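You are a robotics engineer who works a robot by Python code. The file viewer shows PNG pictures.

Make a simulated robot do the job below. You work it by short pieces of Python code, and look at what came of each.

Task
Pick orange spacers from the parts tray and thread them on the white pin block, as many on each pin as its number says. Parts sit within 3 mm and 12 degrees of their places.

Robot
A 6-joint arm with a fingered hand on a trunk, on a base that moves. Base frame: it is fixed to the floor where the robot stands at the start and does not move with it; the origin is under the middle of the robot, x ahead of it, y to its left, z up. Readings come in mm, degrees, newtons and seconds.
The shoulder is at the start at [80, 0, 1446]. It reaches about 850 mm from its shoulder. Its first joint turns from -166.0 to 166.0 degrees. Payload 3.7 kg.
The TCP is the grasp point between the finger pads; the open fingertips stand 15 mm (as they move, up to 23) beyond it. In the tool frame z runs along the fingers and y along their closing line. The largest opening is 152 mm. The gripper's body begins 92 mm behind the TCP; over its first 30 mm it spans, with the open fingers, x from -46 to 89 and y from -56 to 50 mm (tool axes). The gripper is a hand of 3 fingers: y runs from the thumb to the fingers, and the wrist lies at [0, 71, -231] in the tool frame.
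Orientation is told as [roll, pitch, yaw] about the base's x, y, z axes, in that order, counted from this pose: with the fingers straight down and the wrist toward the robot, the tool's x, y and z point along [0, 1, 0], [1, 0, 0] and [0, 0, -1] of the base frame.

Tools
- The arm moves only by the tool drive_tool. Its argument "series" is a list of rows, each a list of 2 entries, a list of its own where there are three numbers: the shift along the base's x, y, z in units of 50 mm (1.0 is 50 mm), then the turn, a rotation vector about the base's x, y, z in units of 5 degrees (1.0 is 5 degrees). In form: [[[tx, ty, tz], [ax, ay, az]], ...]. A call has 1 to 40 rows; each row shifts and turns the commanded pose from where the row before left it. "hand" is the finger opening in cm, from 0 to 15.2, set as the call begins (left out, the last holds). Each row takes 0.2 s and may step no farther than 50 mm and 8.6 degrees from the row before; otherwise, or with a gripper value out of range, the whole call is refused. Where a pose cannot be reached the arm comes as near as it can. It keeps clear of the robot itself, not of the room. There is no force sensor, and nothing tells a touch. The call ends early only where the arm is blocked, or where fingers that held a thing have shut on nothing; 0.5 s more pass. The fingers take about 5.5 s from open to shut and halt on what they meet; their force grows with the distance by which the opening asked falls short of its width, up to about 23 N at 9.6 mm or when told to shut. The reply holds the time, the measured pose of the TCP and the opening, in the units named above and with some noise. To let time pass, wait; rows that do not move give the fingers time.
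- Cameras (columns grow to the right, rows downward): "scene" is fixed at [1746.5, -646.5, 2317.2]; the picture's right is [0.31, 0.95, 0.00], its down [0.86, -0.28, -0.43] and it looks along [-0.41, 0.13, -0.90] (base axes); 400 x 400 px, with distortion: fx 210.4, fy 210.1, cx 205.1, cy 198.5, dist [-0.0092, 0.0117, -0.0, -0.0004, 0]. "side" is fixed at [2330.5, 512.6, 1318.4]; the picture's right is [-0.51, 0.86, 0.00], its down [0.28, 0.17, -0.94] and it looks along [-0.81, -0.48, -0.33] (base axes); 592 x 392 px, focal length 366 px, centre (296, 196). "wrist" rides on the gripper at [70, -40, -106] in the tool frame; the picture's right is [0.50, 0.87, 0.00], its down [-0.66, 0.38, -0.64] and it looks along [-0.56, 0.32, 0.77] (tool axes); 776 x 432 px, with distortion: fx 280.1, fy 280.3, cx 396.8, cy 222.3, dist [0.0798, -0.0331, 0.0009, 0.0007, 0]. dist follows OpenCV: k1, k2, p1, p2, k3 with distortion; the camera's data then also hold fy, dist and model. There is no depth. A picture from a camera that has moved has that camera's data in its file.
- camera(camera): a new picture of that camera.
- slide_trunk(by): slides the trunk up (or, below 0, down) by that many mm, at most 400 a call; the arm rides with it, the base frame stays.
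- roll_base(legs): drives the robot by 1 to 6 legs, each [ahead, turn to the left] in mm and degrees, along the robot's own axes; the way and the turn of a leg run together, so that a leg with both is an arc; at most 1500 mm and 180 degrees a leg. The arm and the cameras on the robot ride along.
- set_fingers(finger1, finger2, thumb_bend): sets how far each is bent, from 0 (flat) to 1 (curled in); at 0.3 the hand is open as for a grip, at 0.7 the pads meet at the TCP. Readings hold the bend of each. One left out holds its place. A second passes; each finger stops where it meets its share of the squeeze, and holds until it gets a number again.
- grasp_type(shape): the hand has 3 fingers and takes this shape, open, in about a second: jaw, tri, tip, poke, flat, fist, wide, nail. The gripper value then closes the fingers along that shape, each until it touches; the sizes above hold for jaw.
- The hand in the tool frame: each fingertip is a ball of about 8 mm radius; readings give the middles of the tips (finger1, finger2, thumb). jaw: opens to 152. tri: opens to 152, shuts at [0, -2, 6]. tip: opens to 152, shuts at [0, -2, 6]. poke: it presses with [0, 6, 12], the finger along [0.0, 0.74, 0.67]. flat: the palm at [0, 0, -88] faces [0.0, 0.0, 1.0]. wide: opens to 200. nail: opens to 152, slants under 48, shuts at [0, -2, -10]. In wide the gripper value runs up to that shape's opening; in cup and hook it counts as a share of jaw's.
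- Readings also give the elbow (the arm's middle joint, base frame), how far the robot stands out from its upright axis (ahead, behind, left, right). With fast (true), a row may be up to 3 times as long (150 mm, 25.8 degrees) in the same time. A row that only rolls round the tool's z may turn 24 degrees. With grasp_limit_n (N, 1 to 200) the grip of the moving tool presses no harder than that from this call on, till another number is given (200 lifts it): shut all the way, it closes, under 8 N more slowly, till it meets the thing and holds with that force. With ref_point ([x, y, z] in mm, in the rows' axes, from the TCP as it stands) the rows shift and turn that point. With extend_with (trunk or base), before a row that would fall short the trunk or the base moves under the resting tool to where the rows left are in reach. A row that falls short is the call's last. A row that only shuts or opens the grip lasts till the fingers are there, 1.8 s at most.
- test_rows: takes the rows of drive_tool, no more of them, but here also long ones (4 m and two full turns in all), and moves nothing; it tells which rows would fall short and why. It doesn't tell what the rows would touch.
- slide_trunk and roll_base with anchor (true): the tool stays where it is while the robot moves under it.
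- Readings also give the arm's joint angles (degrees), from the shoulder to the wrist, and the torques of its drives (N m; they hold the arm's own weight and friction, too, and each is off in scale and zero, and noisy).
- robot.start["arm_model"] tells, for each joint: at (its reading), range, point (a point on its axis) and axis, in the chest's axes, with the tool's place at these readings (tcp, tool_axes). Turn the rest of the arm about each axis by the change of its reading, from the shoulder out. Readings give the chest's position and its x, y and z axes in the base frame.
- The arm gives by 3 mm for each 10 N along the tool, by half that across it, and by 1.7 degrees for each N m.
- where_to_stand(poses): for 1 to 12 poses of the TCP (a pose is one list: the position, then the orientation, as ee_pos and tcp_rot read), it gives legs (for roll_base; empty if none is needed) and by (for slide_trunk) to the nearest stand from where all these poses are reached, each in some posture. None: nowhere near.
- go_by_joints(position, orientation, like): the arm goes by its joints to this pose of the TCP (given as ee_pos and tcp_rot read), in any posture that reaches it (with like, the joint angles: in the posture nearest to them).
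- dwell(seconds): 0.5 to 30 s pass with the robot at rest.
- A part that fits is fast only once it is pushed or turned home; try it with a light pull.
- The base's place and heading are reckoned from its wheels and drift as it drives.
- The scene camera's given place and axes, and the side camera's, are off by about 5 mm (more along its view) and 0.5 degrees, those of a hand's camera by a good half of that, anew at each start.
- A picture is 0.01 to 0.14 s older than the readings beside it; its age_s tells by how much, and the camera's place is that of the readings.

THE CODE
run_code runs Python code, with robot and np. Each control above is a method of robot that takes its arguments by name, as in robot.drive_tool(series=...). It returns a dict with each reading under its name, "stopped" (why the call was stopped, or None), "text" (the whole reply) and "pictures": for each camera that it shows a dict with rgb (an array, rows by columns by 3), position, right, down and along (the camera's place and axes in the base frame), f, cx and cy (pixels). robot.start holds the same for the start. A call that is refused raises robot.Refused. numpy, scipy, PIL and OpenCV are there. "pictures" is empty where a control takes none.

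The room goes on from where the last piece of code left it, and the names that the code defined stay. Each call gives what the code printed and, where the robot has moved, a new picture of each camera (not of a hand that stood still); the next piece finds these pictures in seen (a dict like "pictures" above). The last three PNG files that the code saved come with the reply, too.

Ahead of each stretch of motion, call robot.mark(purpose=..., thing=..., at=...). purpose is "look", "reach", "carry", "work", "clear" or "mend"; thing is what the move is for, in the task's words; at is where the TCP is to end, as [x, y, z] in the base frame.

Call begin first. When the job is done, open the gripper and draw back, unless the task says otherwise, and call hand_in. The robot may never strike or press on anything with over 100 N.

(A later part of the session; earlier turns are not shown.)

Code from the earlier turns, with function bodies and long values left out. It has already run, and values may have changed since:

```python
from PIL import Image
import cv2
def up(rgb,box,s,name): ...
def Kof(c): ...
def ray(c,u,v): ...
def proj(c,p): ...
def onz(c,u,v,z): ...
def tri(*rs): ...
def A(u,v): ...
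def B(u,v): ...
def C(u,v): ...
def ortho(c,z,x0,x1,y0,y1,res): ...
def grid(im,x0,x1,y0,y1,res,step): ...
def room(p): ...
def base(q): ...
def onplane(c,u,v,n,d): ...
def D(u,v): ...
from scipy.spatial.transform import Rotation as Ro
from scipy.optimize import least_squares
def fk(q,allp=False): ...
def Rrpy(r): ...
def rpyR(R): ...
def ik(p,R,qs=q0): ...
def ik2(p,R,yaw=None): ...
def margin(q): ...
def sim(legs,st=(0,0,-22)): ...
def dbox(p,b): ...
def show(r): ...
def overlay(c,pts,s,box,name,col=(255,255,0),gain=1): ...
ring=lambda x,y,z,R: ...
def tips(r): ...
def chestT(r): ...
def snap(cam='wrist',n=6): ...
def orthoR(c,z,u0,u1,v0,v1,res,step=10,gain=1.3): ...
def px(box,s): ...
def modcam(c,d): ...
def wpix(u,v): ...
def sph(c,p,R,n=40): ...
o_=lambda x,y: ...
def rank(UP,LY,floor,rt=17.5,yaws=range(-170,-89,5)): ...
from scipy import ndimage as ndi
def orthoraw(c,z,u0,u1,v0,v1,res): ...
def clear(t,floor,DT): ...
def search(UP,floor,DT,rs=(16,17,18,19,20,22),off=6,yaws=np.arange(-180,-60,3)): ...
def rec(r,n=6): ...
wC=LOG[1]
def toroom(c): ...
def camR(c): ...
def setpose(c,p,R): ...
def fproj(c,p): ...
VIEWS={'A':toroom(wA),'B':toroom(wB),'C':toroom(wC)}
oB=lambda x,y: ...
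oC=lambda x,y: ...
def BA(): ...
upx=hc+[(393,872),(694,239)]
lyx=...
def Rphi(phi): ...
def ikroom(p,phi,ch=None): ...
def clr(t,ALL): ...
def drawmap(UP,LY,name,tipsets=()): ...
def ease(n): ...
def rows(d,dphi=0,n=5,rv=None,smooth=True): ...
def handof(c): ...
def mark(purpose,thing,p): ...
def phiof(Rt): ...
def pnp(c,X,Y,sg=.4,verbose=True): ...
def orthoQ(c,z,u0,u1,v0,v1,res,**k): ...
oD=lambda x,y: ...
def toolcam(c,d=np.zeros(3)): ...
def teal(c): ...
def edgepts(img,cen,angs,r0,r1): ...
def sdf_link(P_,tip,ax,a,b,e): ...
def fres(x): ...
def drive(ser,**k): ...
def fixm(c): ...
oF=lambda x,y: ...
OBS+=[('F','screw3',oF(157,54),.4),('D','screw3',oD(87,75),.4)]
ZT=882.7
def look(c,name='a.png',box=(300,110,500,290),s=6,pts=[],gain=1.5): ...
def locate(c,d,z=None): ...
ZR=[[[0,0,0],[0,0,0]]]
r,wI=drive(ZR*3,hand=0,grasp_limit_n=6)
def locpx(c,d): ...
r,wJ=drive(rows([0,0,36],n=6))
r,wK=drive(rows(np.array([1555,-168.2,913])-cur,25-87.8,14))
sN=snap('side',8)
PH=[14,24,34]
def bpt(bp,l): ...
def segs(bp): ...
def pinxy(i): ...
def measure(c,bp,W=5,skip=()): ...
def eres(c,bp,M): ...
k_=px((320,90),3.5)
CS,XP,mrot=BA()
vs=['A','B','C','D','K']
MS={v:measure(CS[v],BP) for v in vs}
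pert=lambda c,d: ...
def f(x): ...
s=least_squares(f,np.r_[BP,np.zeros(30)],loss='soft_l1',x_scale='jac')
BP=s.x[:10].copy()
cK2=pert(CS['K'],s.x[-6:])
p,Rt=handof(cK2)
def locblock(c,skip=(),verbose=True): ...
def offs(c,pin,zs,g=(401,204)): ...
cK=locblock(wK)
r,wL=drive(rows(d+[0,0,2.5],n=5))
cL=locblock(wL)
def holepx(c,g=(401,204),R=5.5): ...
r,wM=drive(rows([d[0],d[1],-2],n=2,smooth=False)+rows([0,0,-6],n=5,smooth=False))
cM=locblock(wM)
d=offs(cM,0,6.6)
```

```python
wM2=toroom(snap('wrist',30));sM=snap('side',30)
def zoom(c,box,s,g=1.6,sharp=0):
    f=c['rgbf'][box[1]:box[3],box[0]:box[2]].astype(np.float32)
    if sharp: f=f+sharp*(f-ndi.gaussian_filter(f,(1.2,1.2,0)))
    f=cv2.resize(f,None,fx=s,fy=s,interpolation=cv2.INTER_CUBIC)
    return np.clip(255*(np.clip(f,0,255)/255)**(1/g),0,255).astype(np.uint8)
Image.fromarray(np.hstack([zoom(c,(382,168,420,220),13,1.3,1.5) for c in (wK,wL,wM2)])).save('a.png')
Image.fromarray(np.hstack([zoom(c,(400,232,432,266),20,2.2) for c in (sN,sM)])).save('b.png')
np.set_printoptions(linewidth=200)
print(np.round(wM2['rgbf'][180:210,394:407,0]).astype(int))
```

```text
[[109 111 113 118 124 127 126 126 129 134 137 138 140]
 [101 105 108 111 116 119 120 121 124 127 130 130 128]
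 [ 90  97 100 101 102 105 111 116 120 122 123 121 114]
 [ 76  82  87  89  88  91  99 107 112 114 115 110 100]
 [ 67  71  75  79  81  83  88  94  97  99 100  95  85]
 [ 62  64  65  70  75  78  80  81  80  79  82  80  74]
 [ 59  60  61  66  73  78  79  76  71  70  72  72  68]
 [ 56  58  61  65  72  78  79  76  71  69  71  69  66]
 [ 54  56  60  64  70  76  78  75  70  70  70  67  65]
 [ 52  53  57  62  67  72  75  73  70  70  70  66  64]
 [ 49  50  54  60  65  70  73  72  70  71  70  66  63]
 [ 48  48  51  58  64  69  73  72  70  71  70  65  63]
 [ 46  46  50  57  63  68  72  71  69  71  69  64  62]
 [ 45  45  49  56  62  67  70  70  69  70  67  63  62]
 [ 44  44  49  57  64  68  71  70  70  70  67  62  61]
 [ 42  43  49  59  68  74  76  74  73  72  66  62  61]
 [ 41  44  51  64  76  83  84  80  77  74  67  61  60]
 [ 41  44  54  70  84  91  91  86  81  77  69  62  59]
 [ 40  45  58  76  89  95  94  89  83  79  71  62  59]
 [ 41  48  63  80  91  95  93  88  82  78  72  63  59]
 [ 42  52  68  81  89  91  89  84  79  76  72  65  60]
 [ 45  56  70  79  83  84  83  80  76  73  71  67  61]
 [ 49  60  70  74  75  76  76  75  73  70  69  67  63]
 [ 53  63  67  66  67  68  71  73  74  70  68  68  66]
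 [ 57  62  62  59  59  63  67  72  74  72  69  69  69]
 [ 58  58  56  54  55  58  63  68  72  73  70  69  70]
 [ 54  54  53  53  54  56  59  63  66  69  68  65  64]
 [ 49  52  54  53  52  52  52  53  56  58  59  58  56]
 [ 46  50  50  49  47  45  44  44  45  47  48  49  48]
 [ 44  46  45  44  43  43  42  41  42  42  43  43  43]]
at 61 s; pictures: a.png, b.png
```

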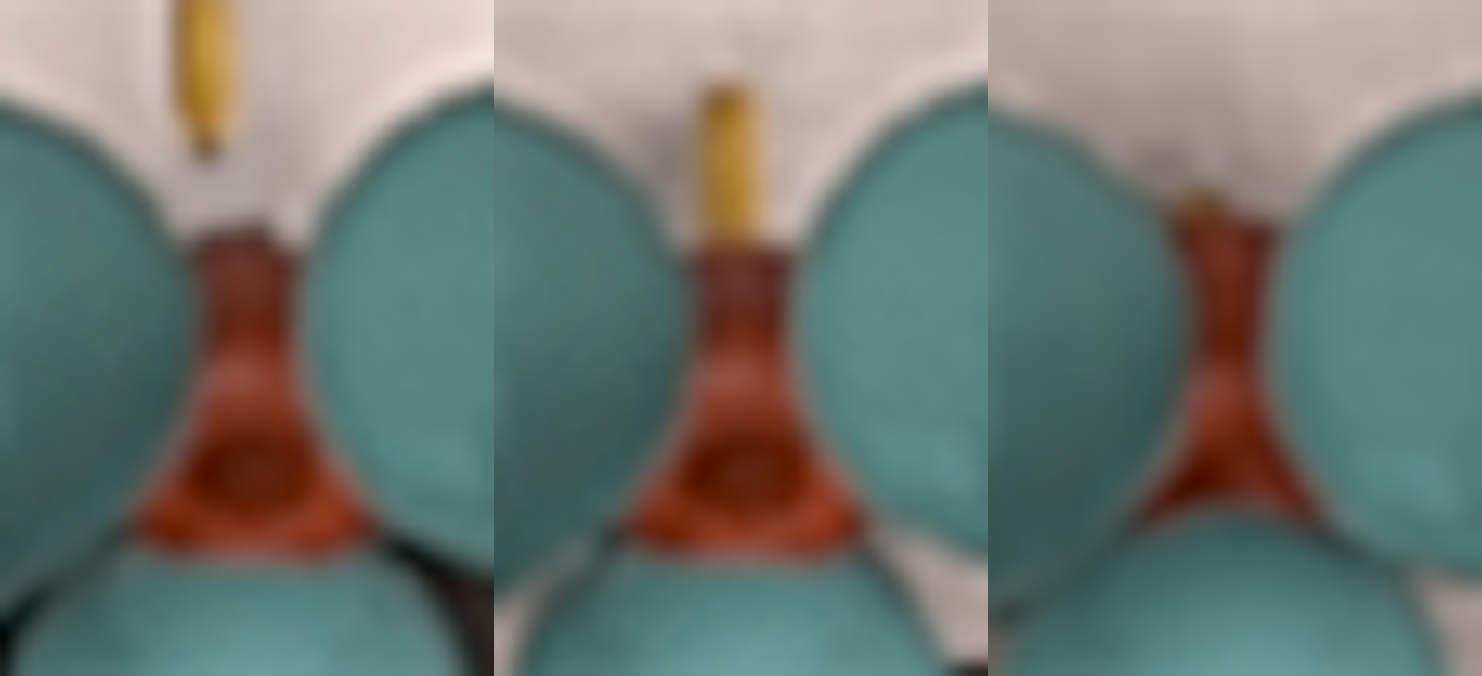

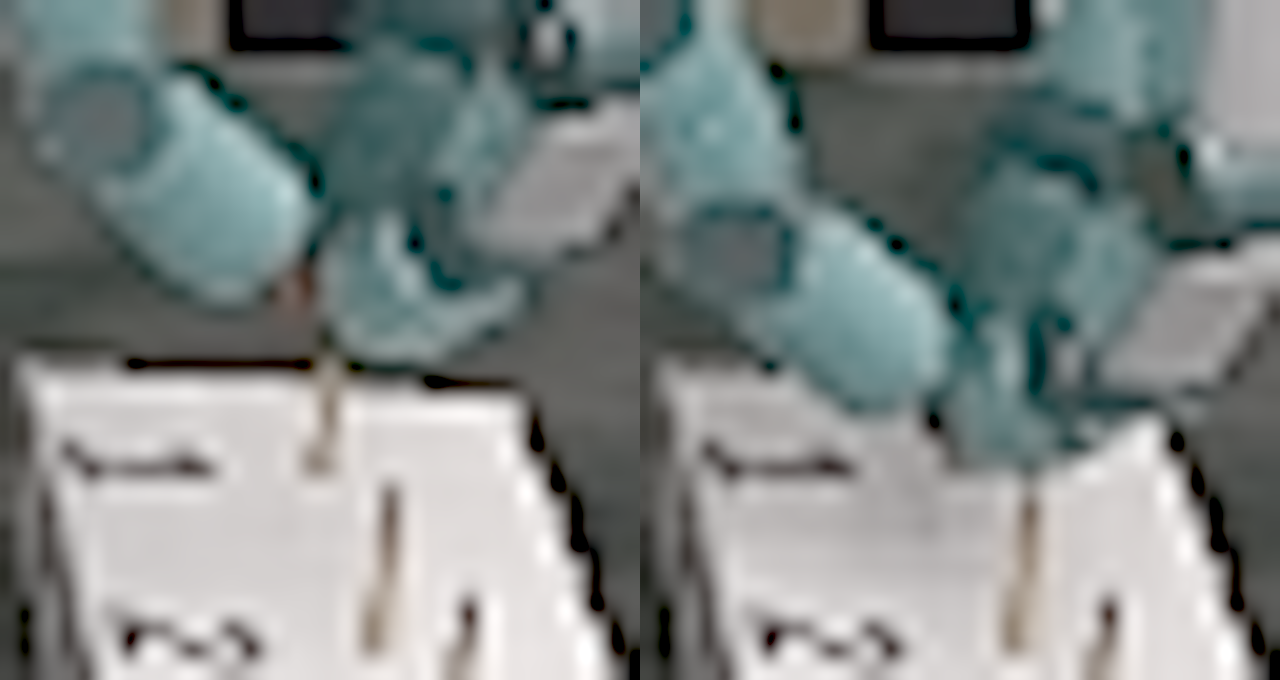

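```python
r,wN=drive(ZR*2,hand=1.5)
cN=locblock(wN)
look(cN,box=(350,140,450,240),s=10,pts=[pinxy(0),pinxy(0)-[0,0,14]],gain=1.2)
```

```text
#12 stop None t 62.2 ee [1554.6 -168.3  893.8] [-0.1, -0.1, -13.0] w 14.0 cam [1559.8  -87.4 1000.8] cam in tool [  69.1  -41.9 -107.2]
   tips [[13.0, 7.9, 6.2], [-12.0, 6.5, 6.3], [0.0, -15.3, 5.3]] q [3.4, 4.5, 0.0, 119.4, 31.9, -97.0, 136.9] chest [1719.4, 61.3, 1346.3] tq [1.25, 3.37, -0.9, 6.11, 0.62, 0.55, -0.13]
fit [ 1.44  0.73 -1.37 -0.06  0.02 -0.12] 141 [ 0.    0.01  0.36  0.37 -0.12 -0.3   0.69   nan   nan   nan]
hand [1554.57 -167.69  893.86] 25.0 [ 0.22 -0.12]
at 62 s; pictures: scene, wrist, side, a.png
```

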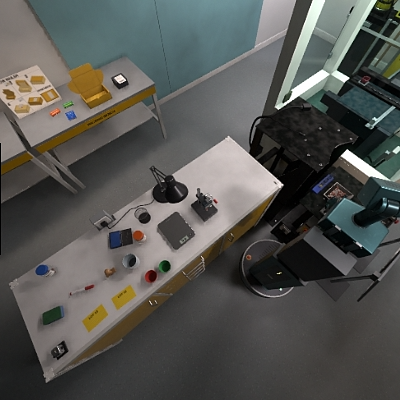

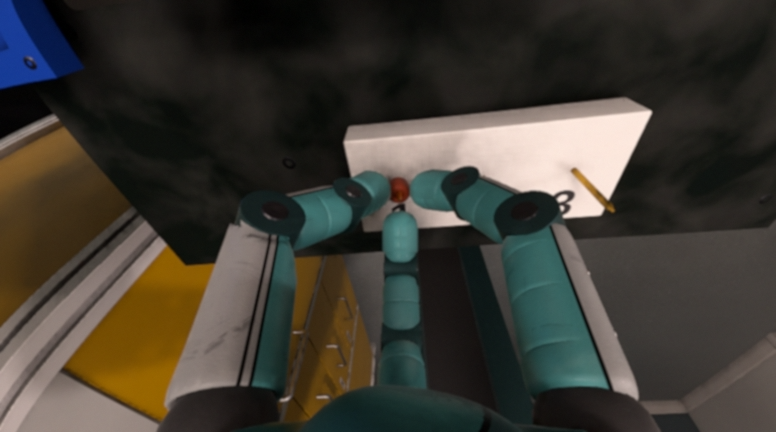

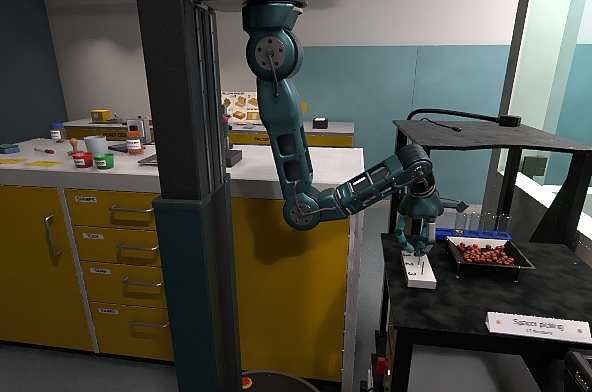

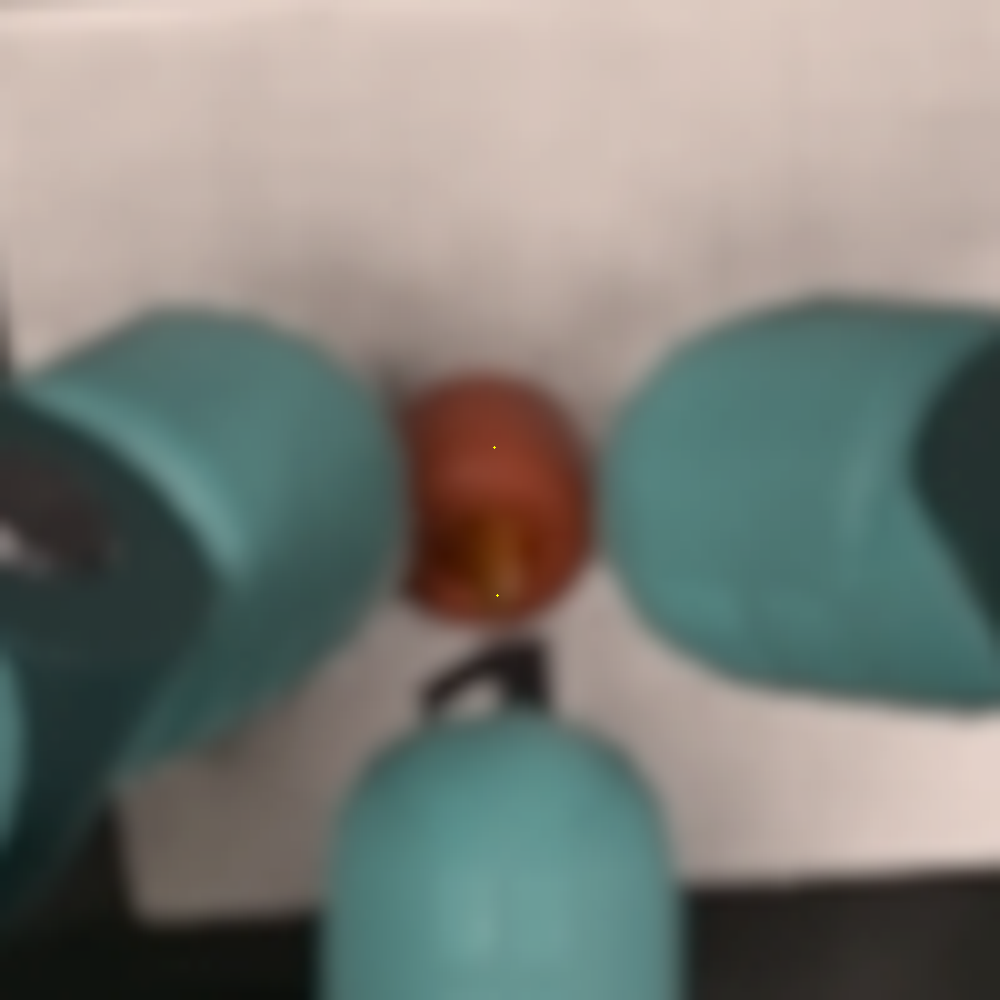

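```python
from scipy.interpolate import PchipInterpolator
def transit(p0,p1,dphi,n,nup=4,ndown=0,ztop=None):
    # rise first, then a smooth sweep that overlaps the end of the rise (and the start of the descent)
    p0=np.array(p0,float);p1=np.array(p1,float);ztop=p1[2] if ztop is None else ztop
    s0=nup-2;N=s0+n+max(ndown-3,0);D=np.zeros((N,3));A=np.zeros(N)
    D[:nup,2]+=ease(nup)*(ztop-p0[2]);D[s0:s0+n,:2]+=ease(n)[:,None]*(p1-p0)[:2];A[s0:s0+n]=ease(n)*dphi
    if ndown: D[N-ndown:,2]+=ease(ndown)*(p1[2]-ztop)
    return [[[float(v) for v in base(d)/50],[0.,0.,float(a/5)]] for d,a in zip(D,A)]
mark('reach','second orange spacer in the parts tray',[1520,-15,930])
r,wO=drive(transit(handof(cN)[0],[1520,-15,930],15,10,nup=5),hand=1.8)
Image.fromarray(orthoQ(fixm(wO),ZT,1440,1630,-100,90,1/6,gain=1.6)).save('a.png')
```

```text
#13 stop None t 65.1 ee [1520.1  -16.5  931. ] [-0.2, 0.1, 2.0] w 17.9 cam [1506.1   63.9 1037.3] cam in tool [  70.4  -40.8 -106.5]
   tips [[14.1, 8.9, 6.5], [-15.2, 8.9, 6.0], [0.2, -16.2, 6.5]] q [0.4, 33.3, 0.0, 82.3, 36.7, -96.0, 123.7] chest [1719.3, 61.4, 1346.3] tq [1.09, 8.18, -0.91, 6.55, 0.65, 0.51, -0.15]
at 65 s; pictures: scene, wrist, side, a.png
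```

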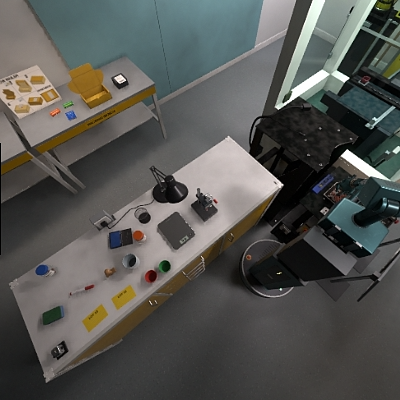

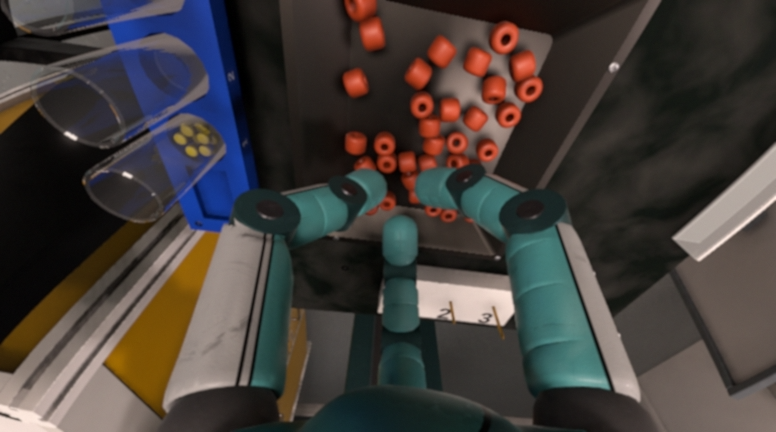

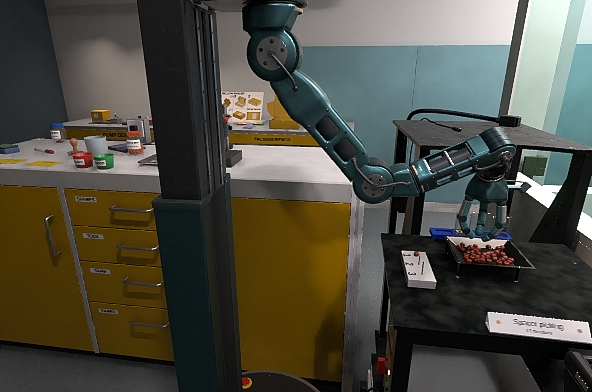

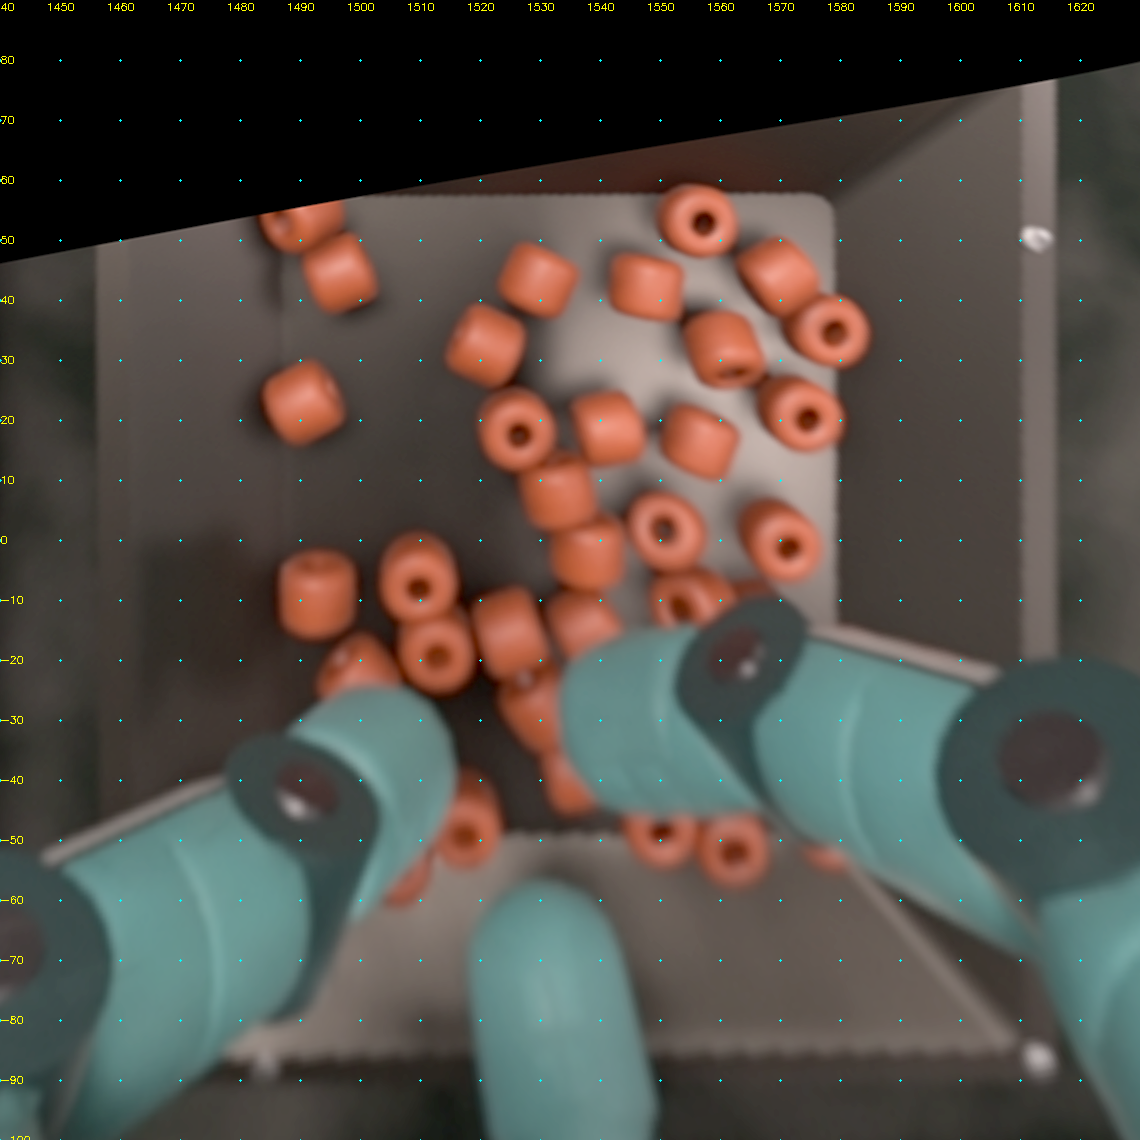

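```python
cO=locate(wO,{'s3':(834,332),'s4':(808,419),'s5':(788,547),'s12':(734,852),'s14':(465,835),'screw':(1039,1059)})
def fromortho(w,c,L,z): return np.array([onz(c,*fproj(fixm(w),[1440+x/6,90-y/6,ZT])[0],z)[:2] for x,y in L])
cC=CS['C']
ALL=np.vstack([[onz(cC,*fproj(toroom(wC),[1440+x/6,90-y/6,880])[0],882.8)[:2] for x,y in upx],[onz(cC,*fproj(toroom(wC),[1440+x/6,90-y/6,880])[0],878.7)[:2] for x,y in lyx]])
def upd(w,c,d):
    for k,p in d.items():
        n=fromortho(w,c,[p],882.9 if k<17 and k!=0 else 878.8)[0];print(k,n,n-ALL[k],end=' | ');ALL[k]=n
    print()
upd(wO,cO,{2:(519,434),7:(419,586),8:(437,656),0:(300,212),17:(339,272),18:(304,403),19:(485,346),20:(538,280),24:(609,428),25:(700,442),26:(558,492),27:(587,553),32:(317,594),33:(358,678),35:(508,632),36:(585,630),37:(538,708),28:(665,532)})
FL=(1486.3,1584.3,-55.3,57.3)
def simpick(i,ALL,phis=np.arange(-10,91,5),off=4,r=16.,top=3):
    tg=ALL[i];nb=np.argsort(np.linalg.norm(ALL-tg,axis=1))[:18]
    g=np.array(np.meshgrid(np.arange(-off,off+.1,1),np.arange(-off,off+.1,1),phis)).reshape(3,-1).T.astype(np.float32)
    N=len(g);X=np.repeat((ALL[nb]-tg)[None],N,0).astype(np.float32);X0=X.copy()
    an=np.radians(g[:,2:3]+np.array([0,120,240]));E=np.stack([np.cos(an),np.sin(an)],-1).astype(np.float32)
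    ax=np.concatenate([E*.73,np.full((N,3,1),.68)],-1);worst=np.full(N,90.)
    path=[(z,1) for z in np.arange(20,12.4,-.75)]+[(12.5-3.7*t,1-t) for t in np.linspace(0,1,9)[1:]]
    for z,k in path:
        cen=g[:,:2]*k+(1-k)*X[:,0]
        B_=np.concatenate([cen[:,None]+r*E,np.full((N,3,1),z)],-1)
        for it in range(2):
            Q=np.concatenate([X,np.full(X.shape[:2]+(1,),5.8)],-1)[:,:,None]-B_[:,None]
            t=np.clip((Q*ax[:,None]).sum(-1),0,None);Dv=Q-t[...,None]*ax[:,None];dn=np.linalg.norm(Dv,axis=-1);hn=np.linalg.norm(Dv[...,:2],axis=-1)+1e-6
            pen=np.clip(14.3-dn,0,None);ang=np.degrees(np.arcsin(np.clip(hn/dn,0,1)))
            worst=np.minimum(worst,np.where(pen>.05,ang,90).min((1,2)))
            X=X+(Dv[...,:2]/hn[...,None]*np.minimum(pen*dn/hn,2)[...,None]).sum(2).astype(np.float32)
            Dd=X[:,:,None]-X[:,None];dd=np.linalg.norm(Dd,axis=-1)+1e-6
            X=X+(Dd*(np.clip(11.6-dd,0,None)/dd*.5)[...,None]).sum(2)
    disp=np.linalg.norm(X-X0,axis=-1);T=tg+X[:,:1]+15*E
    wl=np.minimum(np.minimum(T[...,0]-FL[0],FL[1]-T[...,0]),np.minimum(T[...,1]-FL[2],FL[3]-T[...,1])).min(1)
    cost=disp.sum(1)+3*disp[:,0]+2.5*np.clip(46-worst,0,None)+8*np.clip(2.5-wl,0,None)+.7*np.linalg.norm(g[:,:2],axis=1)
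    for k in np.argsort(cost)[:top]: print(i,tg,'start',g[k],'cost %.0f angle %.0f disp %.0f max %.1f wall %.1f'%(cost[k],worst[k],disp[k].sum(),disp[k].max(),wl[k]),'target moves',X[k,0])
for i in (2,7,8,4,5,6,9,10): simpick(i,ALL,top=2,off=3)
```

```text
pnp [-0.44  0.1  -0.78  0.02  0.06  0.05] rms px 0.17
hand [1519.9  -15.8  930.8] 40.2 [ -0.    0.  -57.3]
2 [1526.1   18.3] [-0.   0.2] | 7 [1509.5   -6.8] [-1.9 -2.5] | 8 [1512.4  -18.3] [-0.2 -1.9] | 0 [1489.5   54.9] [-8.2  1.1] | 17 [1496.2   44.7] [-3.2  3. ] | 18 [1490.2   22.4] [-1.8 -1.6] | 19 [1520.9   32. ] [ 0.4 -0.2] | 20 [1530.    43.2] [-0.1  0.4] | 24 [1542.    18.1] [0.7 0.1] | 25 [1557.5   15.6] [0.2 0.1] | 26 [1533.3    7.2] [8.1 2.9] | 27 [1538.2   -3.2] [ 1.7 -1.7] | 32 [1492.3  -10. ] [0.2 0. ] | 33 [1499.2  -24.2] [0.1 1. ] | 35 [1524.7  -16.5] [0.4 0.4] | 36 [1537.8  -16.2] [0.2 0.1] | 37 [1529.8  -29.4] [-0.2 -0.5] | 28 [1551.5    0.4] [ 0.2 -0.4] | 
2 [1526.1   18.3] start [-3.  1. 30.] cost 20 angle 50 disp 18 max 6.6 wall 26.8 target moves [0. 0.]
2 [1526.1   18.3] start [-2.  1. 30.] cost 21 angle 46 disp 18 max 6.6 wall 26.8 target moves [0. 0.]
7 [1509.5   -6.8] start [-2. -2. 30.] cost 68 angle 36 disp 32 max 9.5 wall 8.7 target moves [-1.5  2.3]
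7 [1509.5   -6.8] start [-1. -3. 30.] cost 68 angle 37 disp 34 max 9.7 wall 8.6 target moves [-1.6  2.6]
8 [1512.4  -18.3] start [ 2.  0. 50.] cost 47 angle 37 disp 24 max 8.3 wall 11.4 target moves [0. 0.]
8 [1512.4  -18.3] start [ 3.  0. 50.] cost 48 angle 38 disp 25 max 8.4 wall 11.4 target moves [0. 0.]
4 [1574.1   20.6] start [ 3.  1. 55.] cost 66 angle 35 disp 30 max 9.2 wall 1.6 target moves [0. 0.]
4 [1574.1   20.6] start [ 2.  0. 50.] cost 71 angle 35 disp 28 max 7.8 wall 0.6 target moves [0. 0.]
5 [1570.9   -0.7] start [ 3.  3. 45.] cost 53 angle 41 disp 39 max 9.5 wall 2.8 target moves [0. 0.]
5 [1570.9   -0.7] start [ 3.  1. 40.] cost 59 angle 41 disp 39 max 8.1 wall 1.9 target moves [0. 0.]
6 [1567.7  -14.8] start [3. 0. 0.] cost 86 angle 36 disp 51 max 9.5 wall 1.6 target moves [0. 0.]
6 [1567.7  -14.8] start [3. 1. 0.] cost 86 angle 35 disp 50 max 9.2 wall 1.6 target moves [0. 0.]
9 [1543.8  -28.8] start [-1. -3. 80.] cost 104 angle 32 disp 68 max 9.3 wall 16.8 target moves [0. 0.]
9 [1543.8  -28.8] start [ 0. -3. 80.] cost 108 angle 30 disp 67 max 9.3 wall 16.8 target moves [0. 0.]
10 [1559.5  -36. ] start [ 0. -2. 75.] cost 89 angle 35 disp 60 max 9.4 wall 8.7 target moves [0. 0.]
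10 [1559.5  -36. ] start [ 0. -2. 70.] cost 92 angle 35 disp 63 max 10.8 wall 7.8 target moves [0. 0.]
at 65 s; pictures: none, as the robot has not moved
```

```python
def approach(p0,p1,dphi,nl=6,n=9):
    p0=np.array(p0,float);p1=np.array(p1,float);D=np.zeros((n,3));A=np.zeros(n)
    D[:nl,:2]=ease(nl)[:,None]*(p1-p0)[:2];A[:nl]=ease(nl)*dphi;D[:,2]=ease(n)*(p1[2]-p0[2])
    return [[[float(v) for v in base(d)/50],[0.,0.,float(a/5)]] for d,a in zip(D,A)]
p,Rt=handof(cO)
mark('reach','second orange spacer in the parts tray',[1526.1,18.3,887.5])
r,wP=drive(approach(p,[1523.6,19.3,898],30-phiof(Rt))+rows([0,0,-6],n=6,smooth=False)+rows([2,-.8,-2],n=3,smooth=False),hand=1.5)
look(wP,'b.png',s=5)
Image.fromarray(orthoQ(fixm(wP),ZT,1440,1630,-100,90,1/6,gain=1.6)).save('a.png')
```

```text
#14 stop None t 69.0 ee [1524.7   18.7  889.9] [0.1, -0.2, -8.2] w 14.7 cam [1524.5   99.1  995.6] cam in tool [  69.6  -40.2 -105.7]
   tips [[12.9, 8.2, 5.8], [-13.5, 9.1, 6.1], [0.5, -15.0, 5.0]] q [0.4, 36.0, 0.0, 68.4, 32.7, -81.3, 125.0] chest [1719.4, 61.1, 1346.4] tq [1.64, 8.96, -0.79, 5.87, 0.63, 0.54, -0.19]
at 69 s; pictures: scene, wrist, side, b.png, a.png
```

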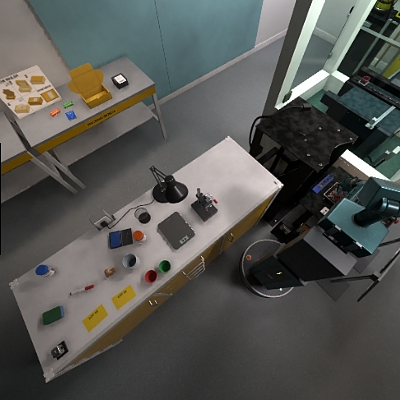

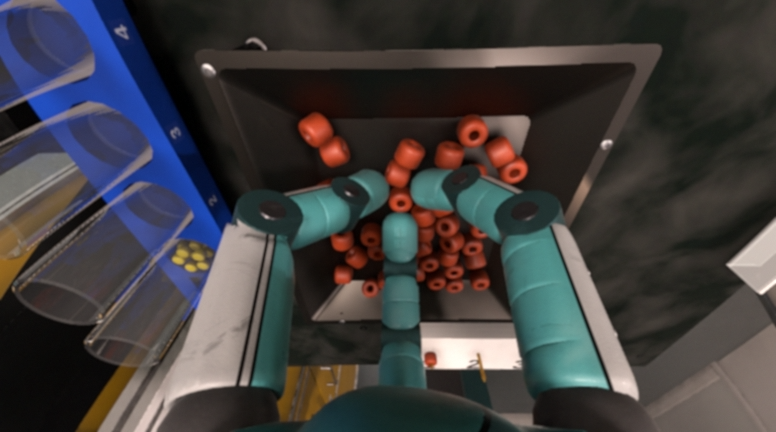

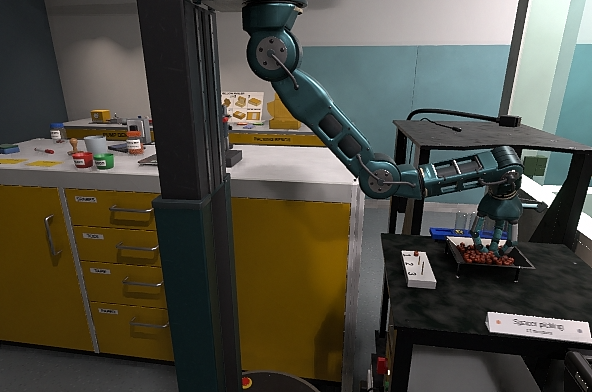

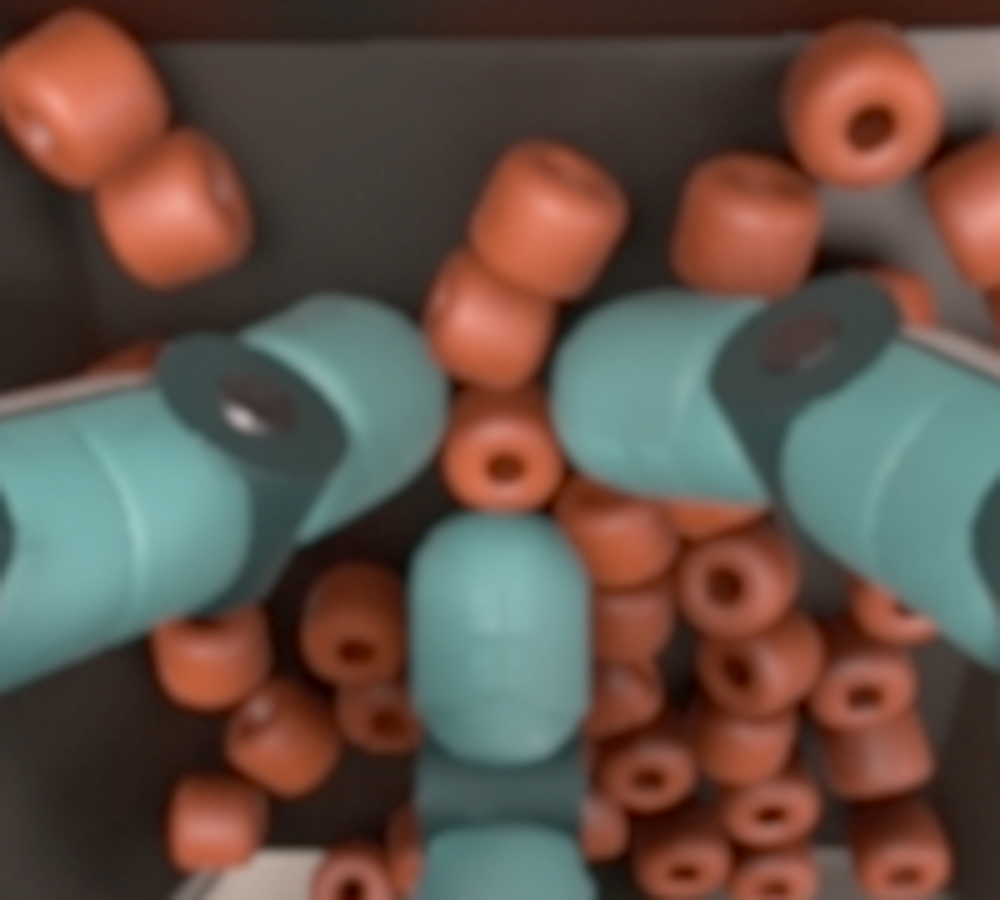

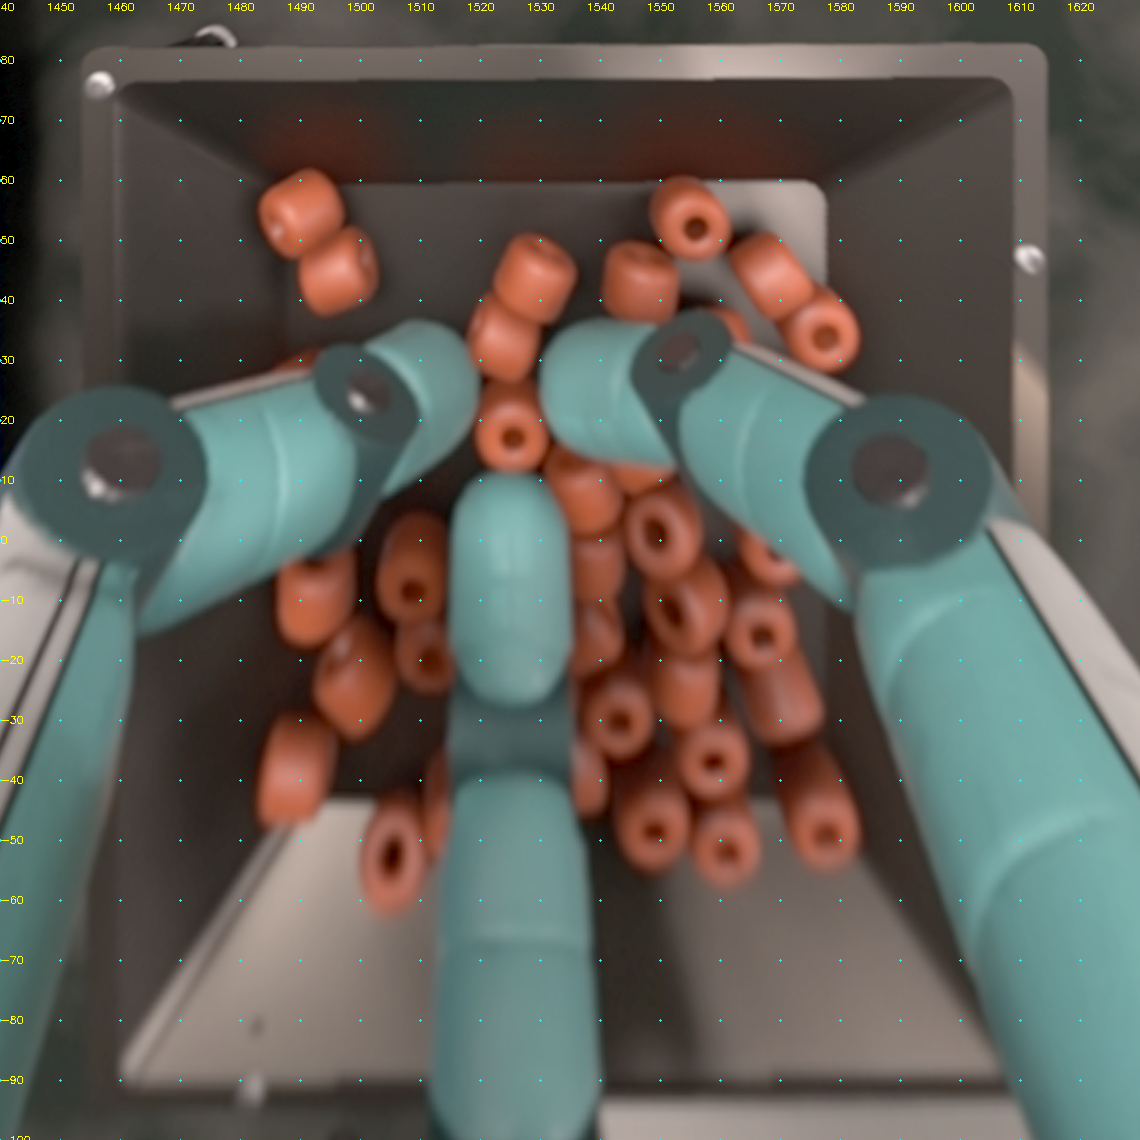

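```python
cP=locate(wP,{'s3':(826,337),'s6':(763,636),'s9':(620,720),'s10':(714,762),'s11':(655,831),'s12':(727,851),'s13':(826,834),'screw3':(99,85)})
p,Rt=handof(cP);tg=fromortho(wP,cP,[(512,437)],882.9)[0];print(tg)
d=np.r_[tg,887.3]-p;print(d)
r,wQ=drive(rows(d,n=4,smooth=False))
r,wR=drive(ZR*3,hand=0,grasp_limit_n=5)
Image.fromarray(np.hstack([zoom(c,(370,165,430,235),8,1.5) for c in (wP,wQ,wR)])).save('b.png')
Image.fromarray(orthoQ(fixm(wR),ZT,1440,1630,-100,90,1/6,gain=1.6)).save('a.png')
```

```text
pnp [ 0.57  1.06 -0.2  -0.07 -0.    0.03] rms px 0.22
hand [1525.5   18.9  889.8] 29.9 [  0.4  -0.1 -57.3]
[1526.1   18.4]
[ 0.5 -0.4 -2.5]
#15 stop None t 70.2 ee [1525.    17.2  889.1] [0.1, -0.1, -8.2] w 16.1 cam [1524.8   97.7  995.9] cam in tool [  69.7  -40.4 -106.7]
   tips [[12.9, 8.2, 5.8], [-13.5, 9.1, 6.1], [0.5, -15.0, 5.0]] q [0.4, 35.7, 0.0, 68.6, 32.7, -81.2, 124.9] chest [1719.5, 61.1, 1346.4] tq [1.47, 6.75, -0.97, 5.19, 0.53, 0.07, -0.08]
#16 stop None t 71.4 ee [1524.9   17.   888.8] [0.0, -0.1, -8.2] w 10.3 cam [1524.8   97.7  995.5] cam in tool [  69.7  -40.5 -106.8]
   tips [[11.6, 5.7, 5.9], [-10.4, 6.1, 6.0], [-0.3, -11.4, 5.2]] q [0.4, 35.8, 0.0, 68.3, 32.8, -81.1, 124.9] chest [1719.7, 60.8, 1346.3] tq [1.34, 7.39, -0.84, 5.27, 0.5, 0.37, -0.15]
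at 71 s; pictures: scene, wrist, side, b.png, a.png
```

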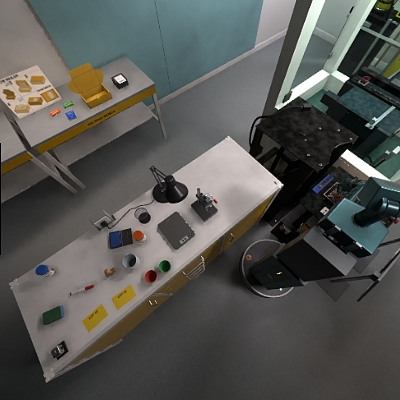

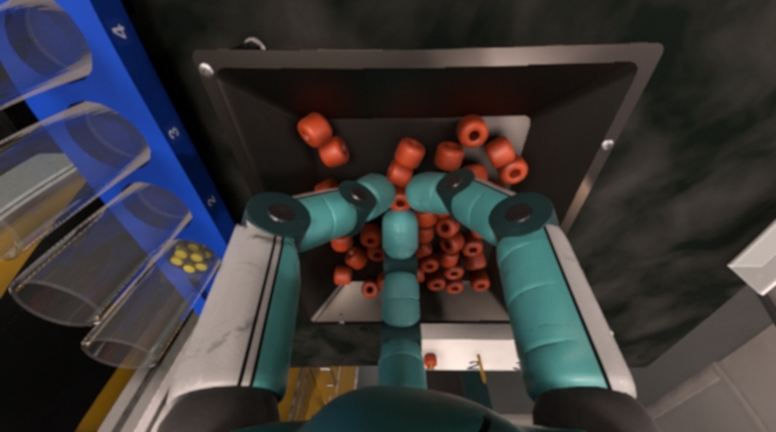

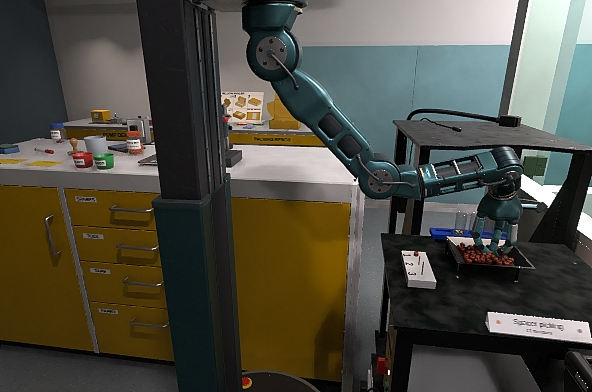

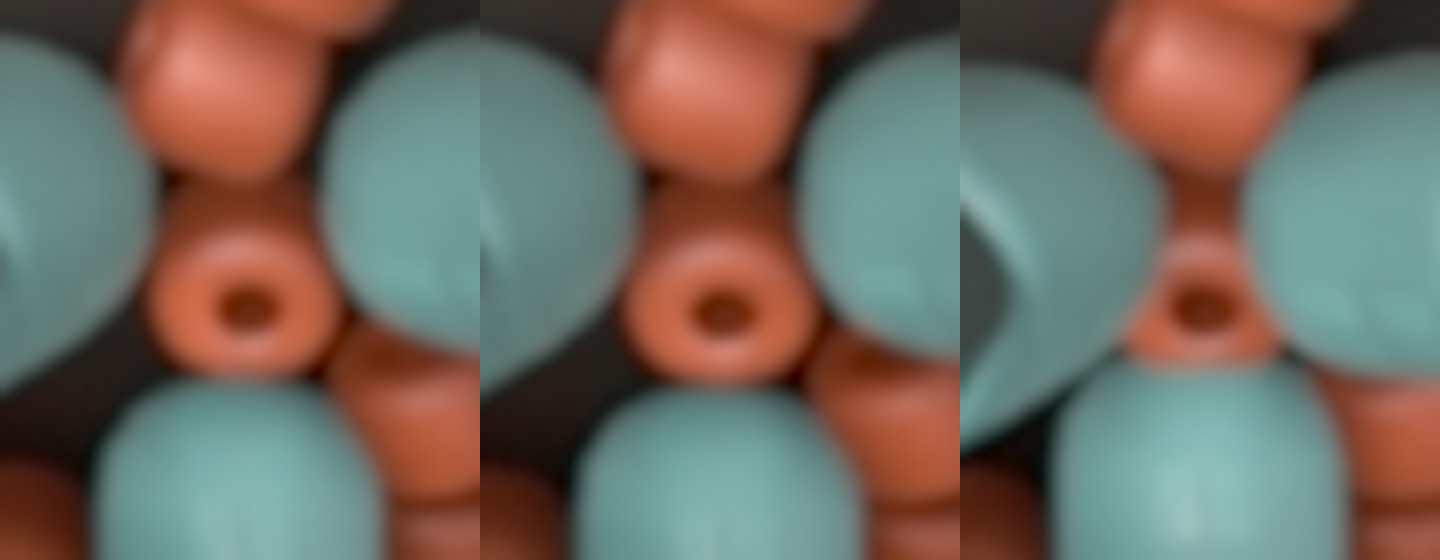

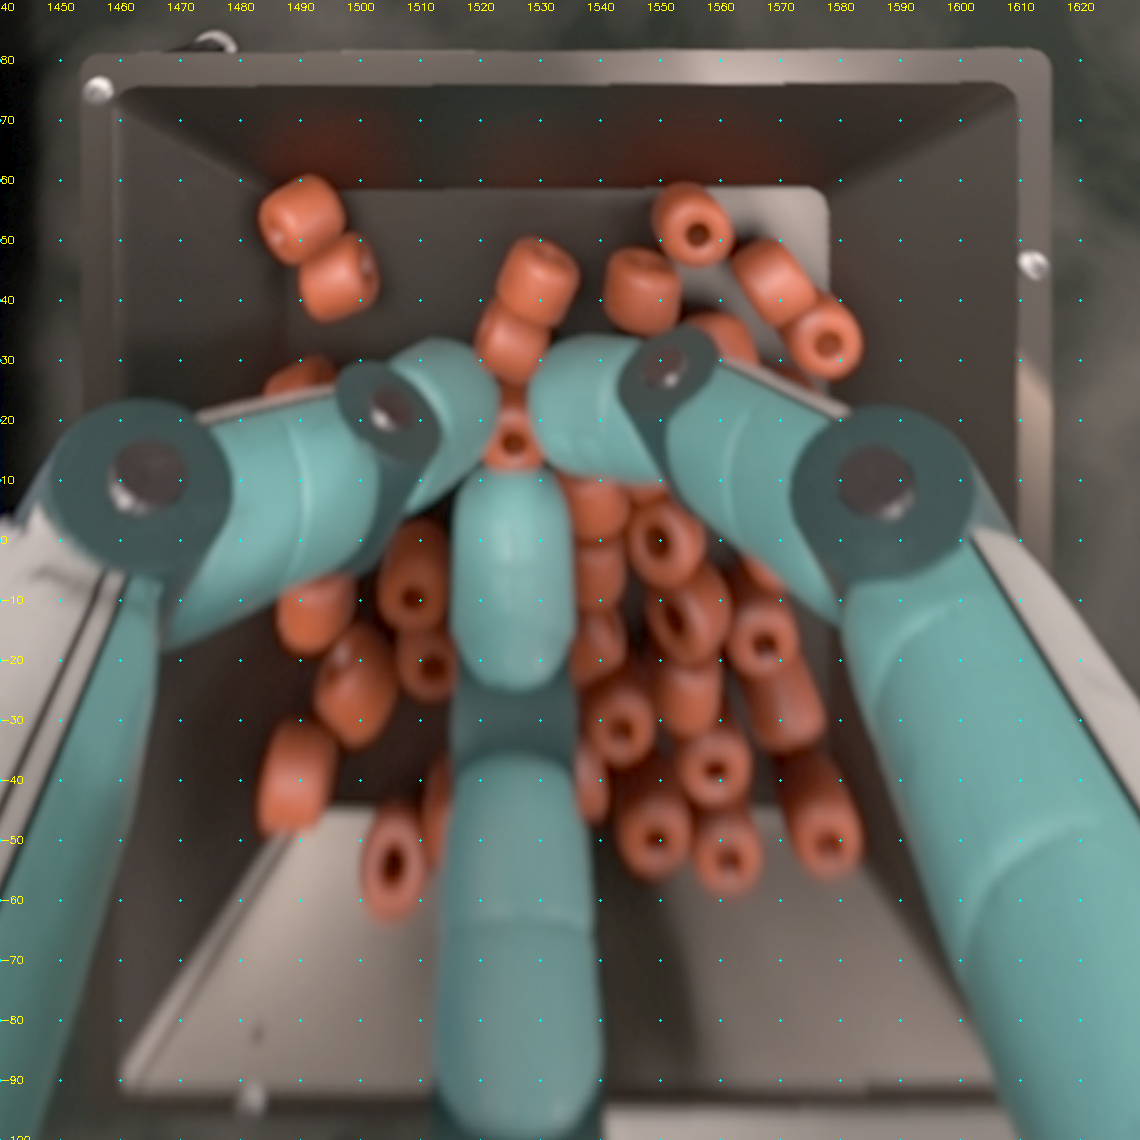

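```python
cR=locate(wR,{'s3':(829,343),'s6':(765,644),'s9':(622,728),'s10':(716,770),'s11':(657,839),'s12':(729,859),'s13':(829,842),'screw3':(98,90)})
p,Rt=handof(cR);hp=holepx(wR,(400,203));print(hp,Rt.T@(onz(cR,*hp,882.9)-p))
mark('carry','second orange spacer to pin 2',[1600,-168.5,912])
r,wS=drive(rows([0,0,28],n=5))
print(holepx(wS,(400,203)))
assert r['grip_width']>6
r,wT=drive(transit([1526,18.5,915.3],[1599.8,-168.2,924],-4.9,13,nup=3))
cT=locblock(wT,skip=(7,));d=offs(cT,1,6.3,(400,203))
Image.fromarray(np.hstack([zoom(c,(382,168,420,220),10,1.3,1.5) for c in (wR,wS,wT,wK)])).save('a.png')
look(cT,'b.png',box=(350,130,450,230),s=8,pts=[pinxy(1),pinxy(1)-[0,0,24]],gain=1.2)
```

```text
pnp [ 0.38  1.81 -0.73 -0.09 -0.    0.01] rms px 0.24
hand [1525.7   18.5  889. ] 29.8 [  0.4   0.1 -57.3]
[399.9 203. ] [0.3 0.2 6.1]
#17 stop None t 72.8 ee [1525.9   17.6  916.2] [0.0, -0.2, -8.3] w 10.3 cam [1525.4   97.8 1022.1] cam in tool [  69.   -40.5 -106. ]
   tips [[11.6, 5.7, 5.9], [-10.4, 6.1, 6.0], [-0.3, -11.4, 5.2]] q [0.4, 36.6, 0.0, 72.9, 32.4, -85.6, 127.8] chest [1719.4, 61.3, 1346.3] tq [1.23, 9.3, -0.93, 6.0, 0.65, 0.45, -0.13]
[399.8 202.7]
#18 stop None t 75.9 ee [1599.3 -168.8  924.3] [-0.2, -0.1, -13.0] w 10.3 cam [1606.5  -87.9 1030.4] cam in tool [  70.   -40.4 -106.4]
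   tips [[11.6, 5.7, 5.9], [-10.4, 6.1, 6.0], [-0.3, -11.4, 5.2]] q [12.2, 7.5, 0.0, 122.9, 36.9, -106.3, 134.9] chest [1719.4, 61.2, 1346.3] tq [1.04, 3.72, -0.92, 5.68, 0.57, 0.47, -0.09]
fit [ 1.36  0.47 -0.81 -0.01 -0.03  0.05] 137 [-0.05  0.06   nan  0.06 -0.   -0.54  0.9    nan   nan  0.09]
hand [1600.78 -168.47  924.05] 24.9 [ 0.14 -0.14]
hole px [398.86 203.12] tool [-0.22 -0.16  6.3 ] pin tip - spacer bottom [ -0.71  -0.2  -15.04]
at 76 s; pictures: scene, wrist, side, a.png, b.png
```

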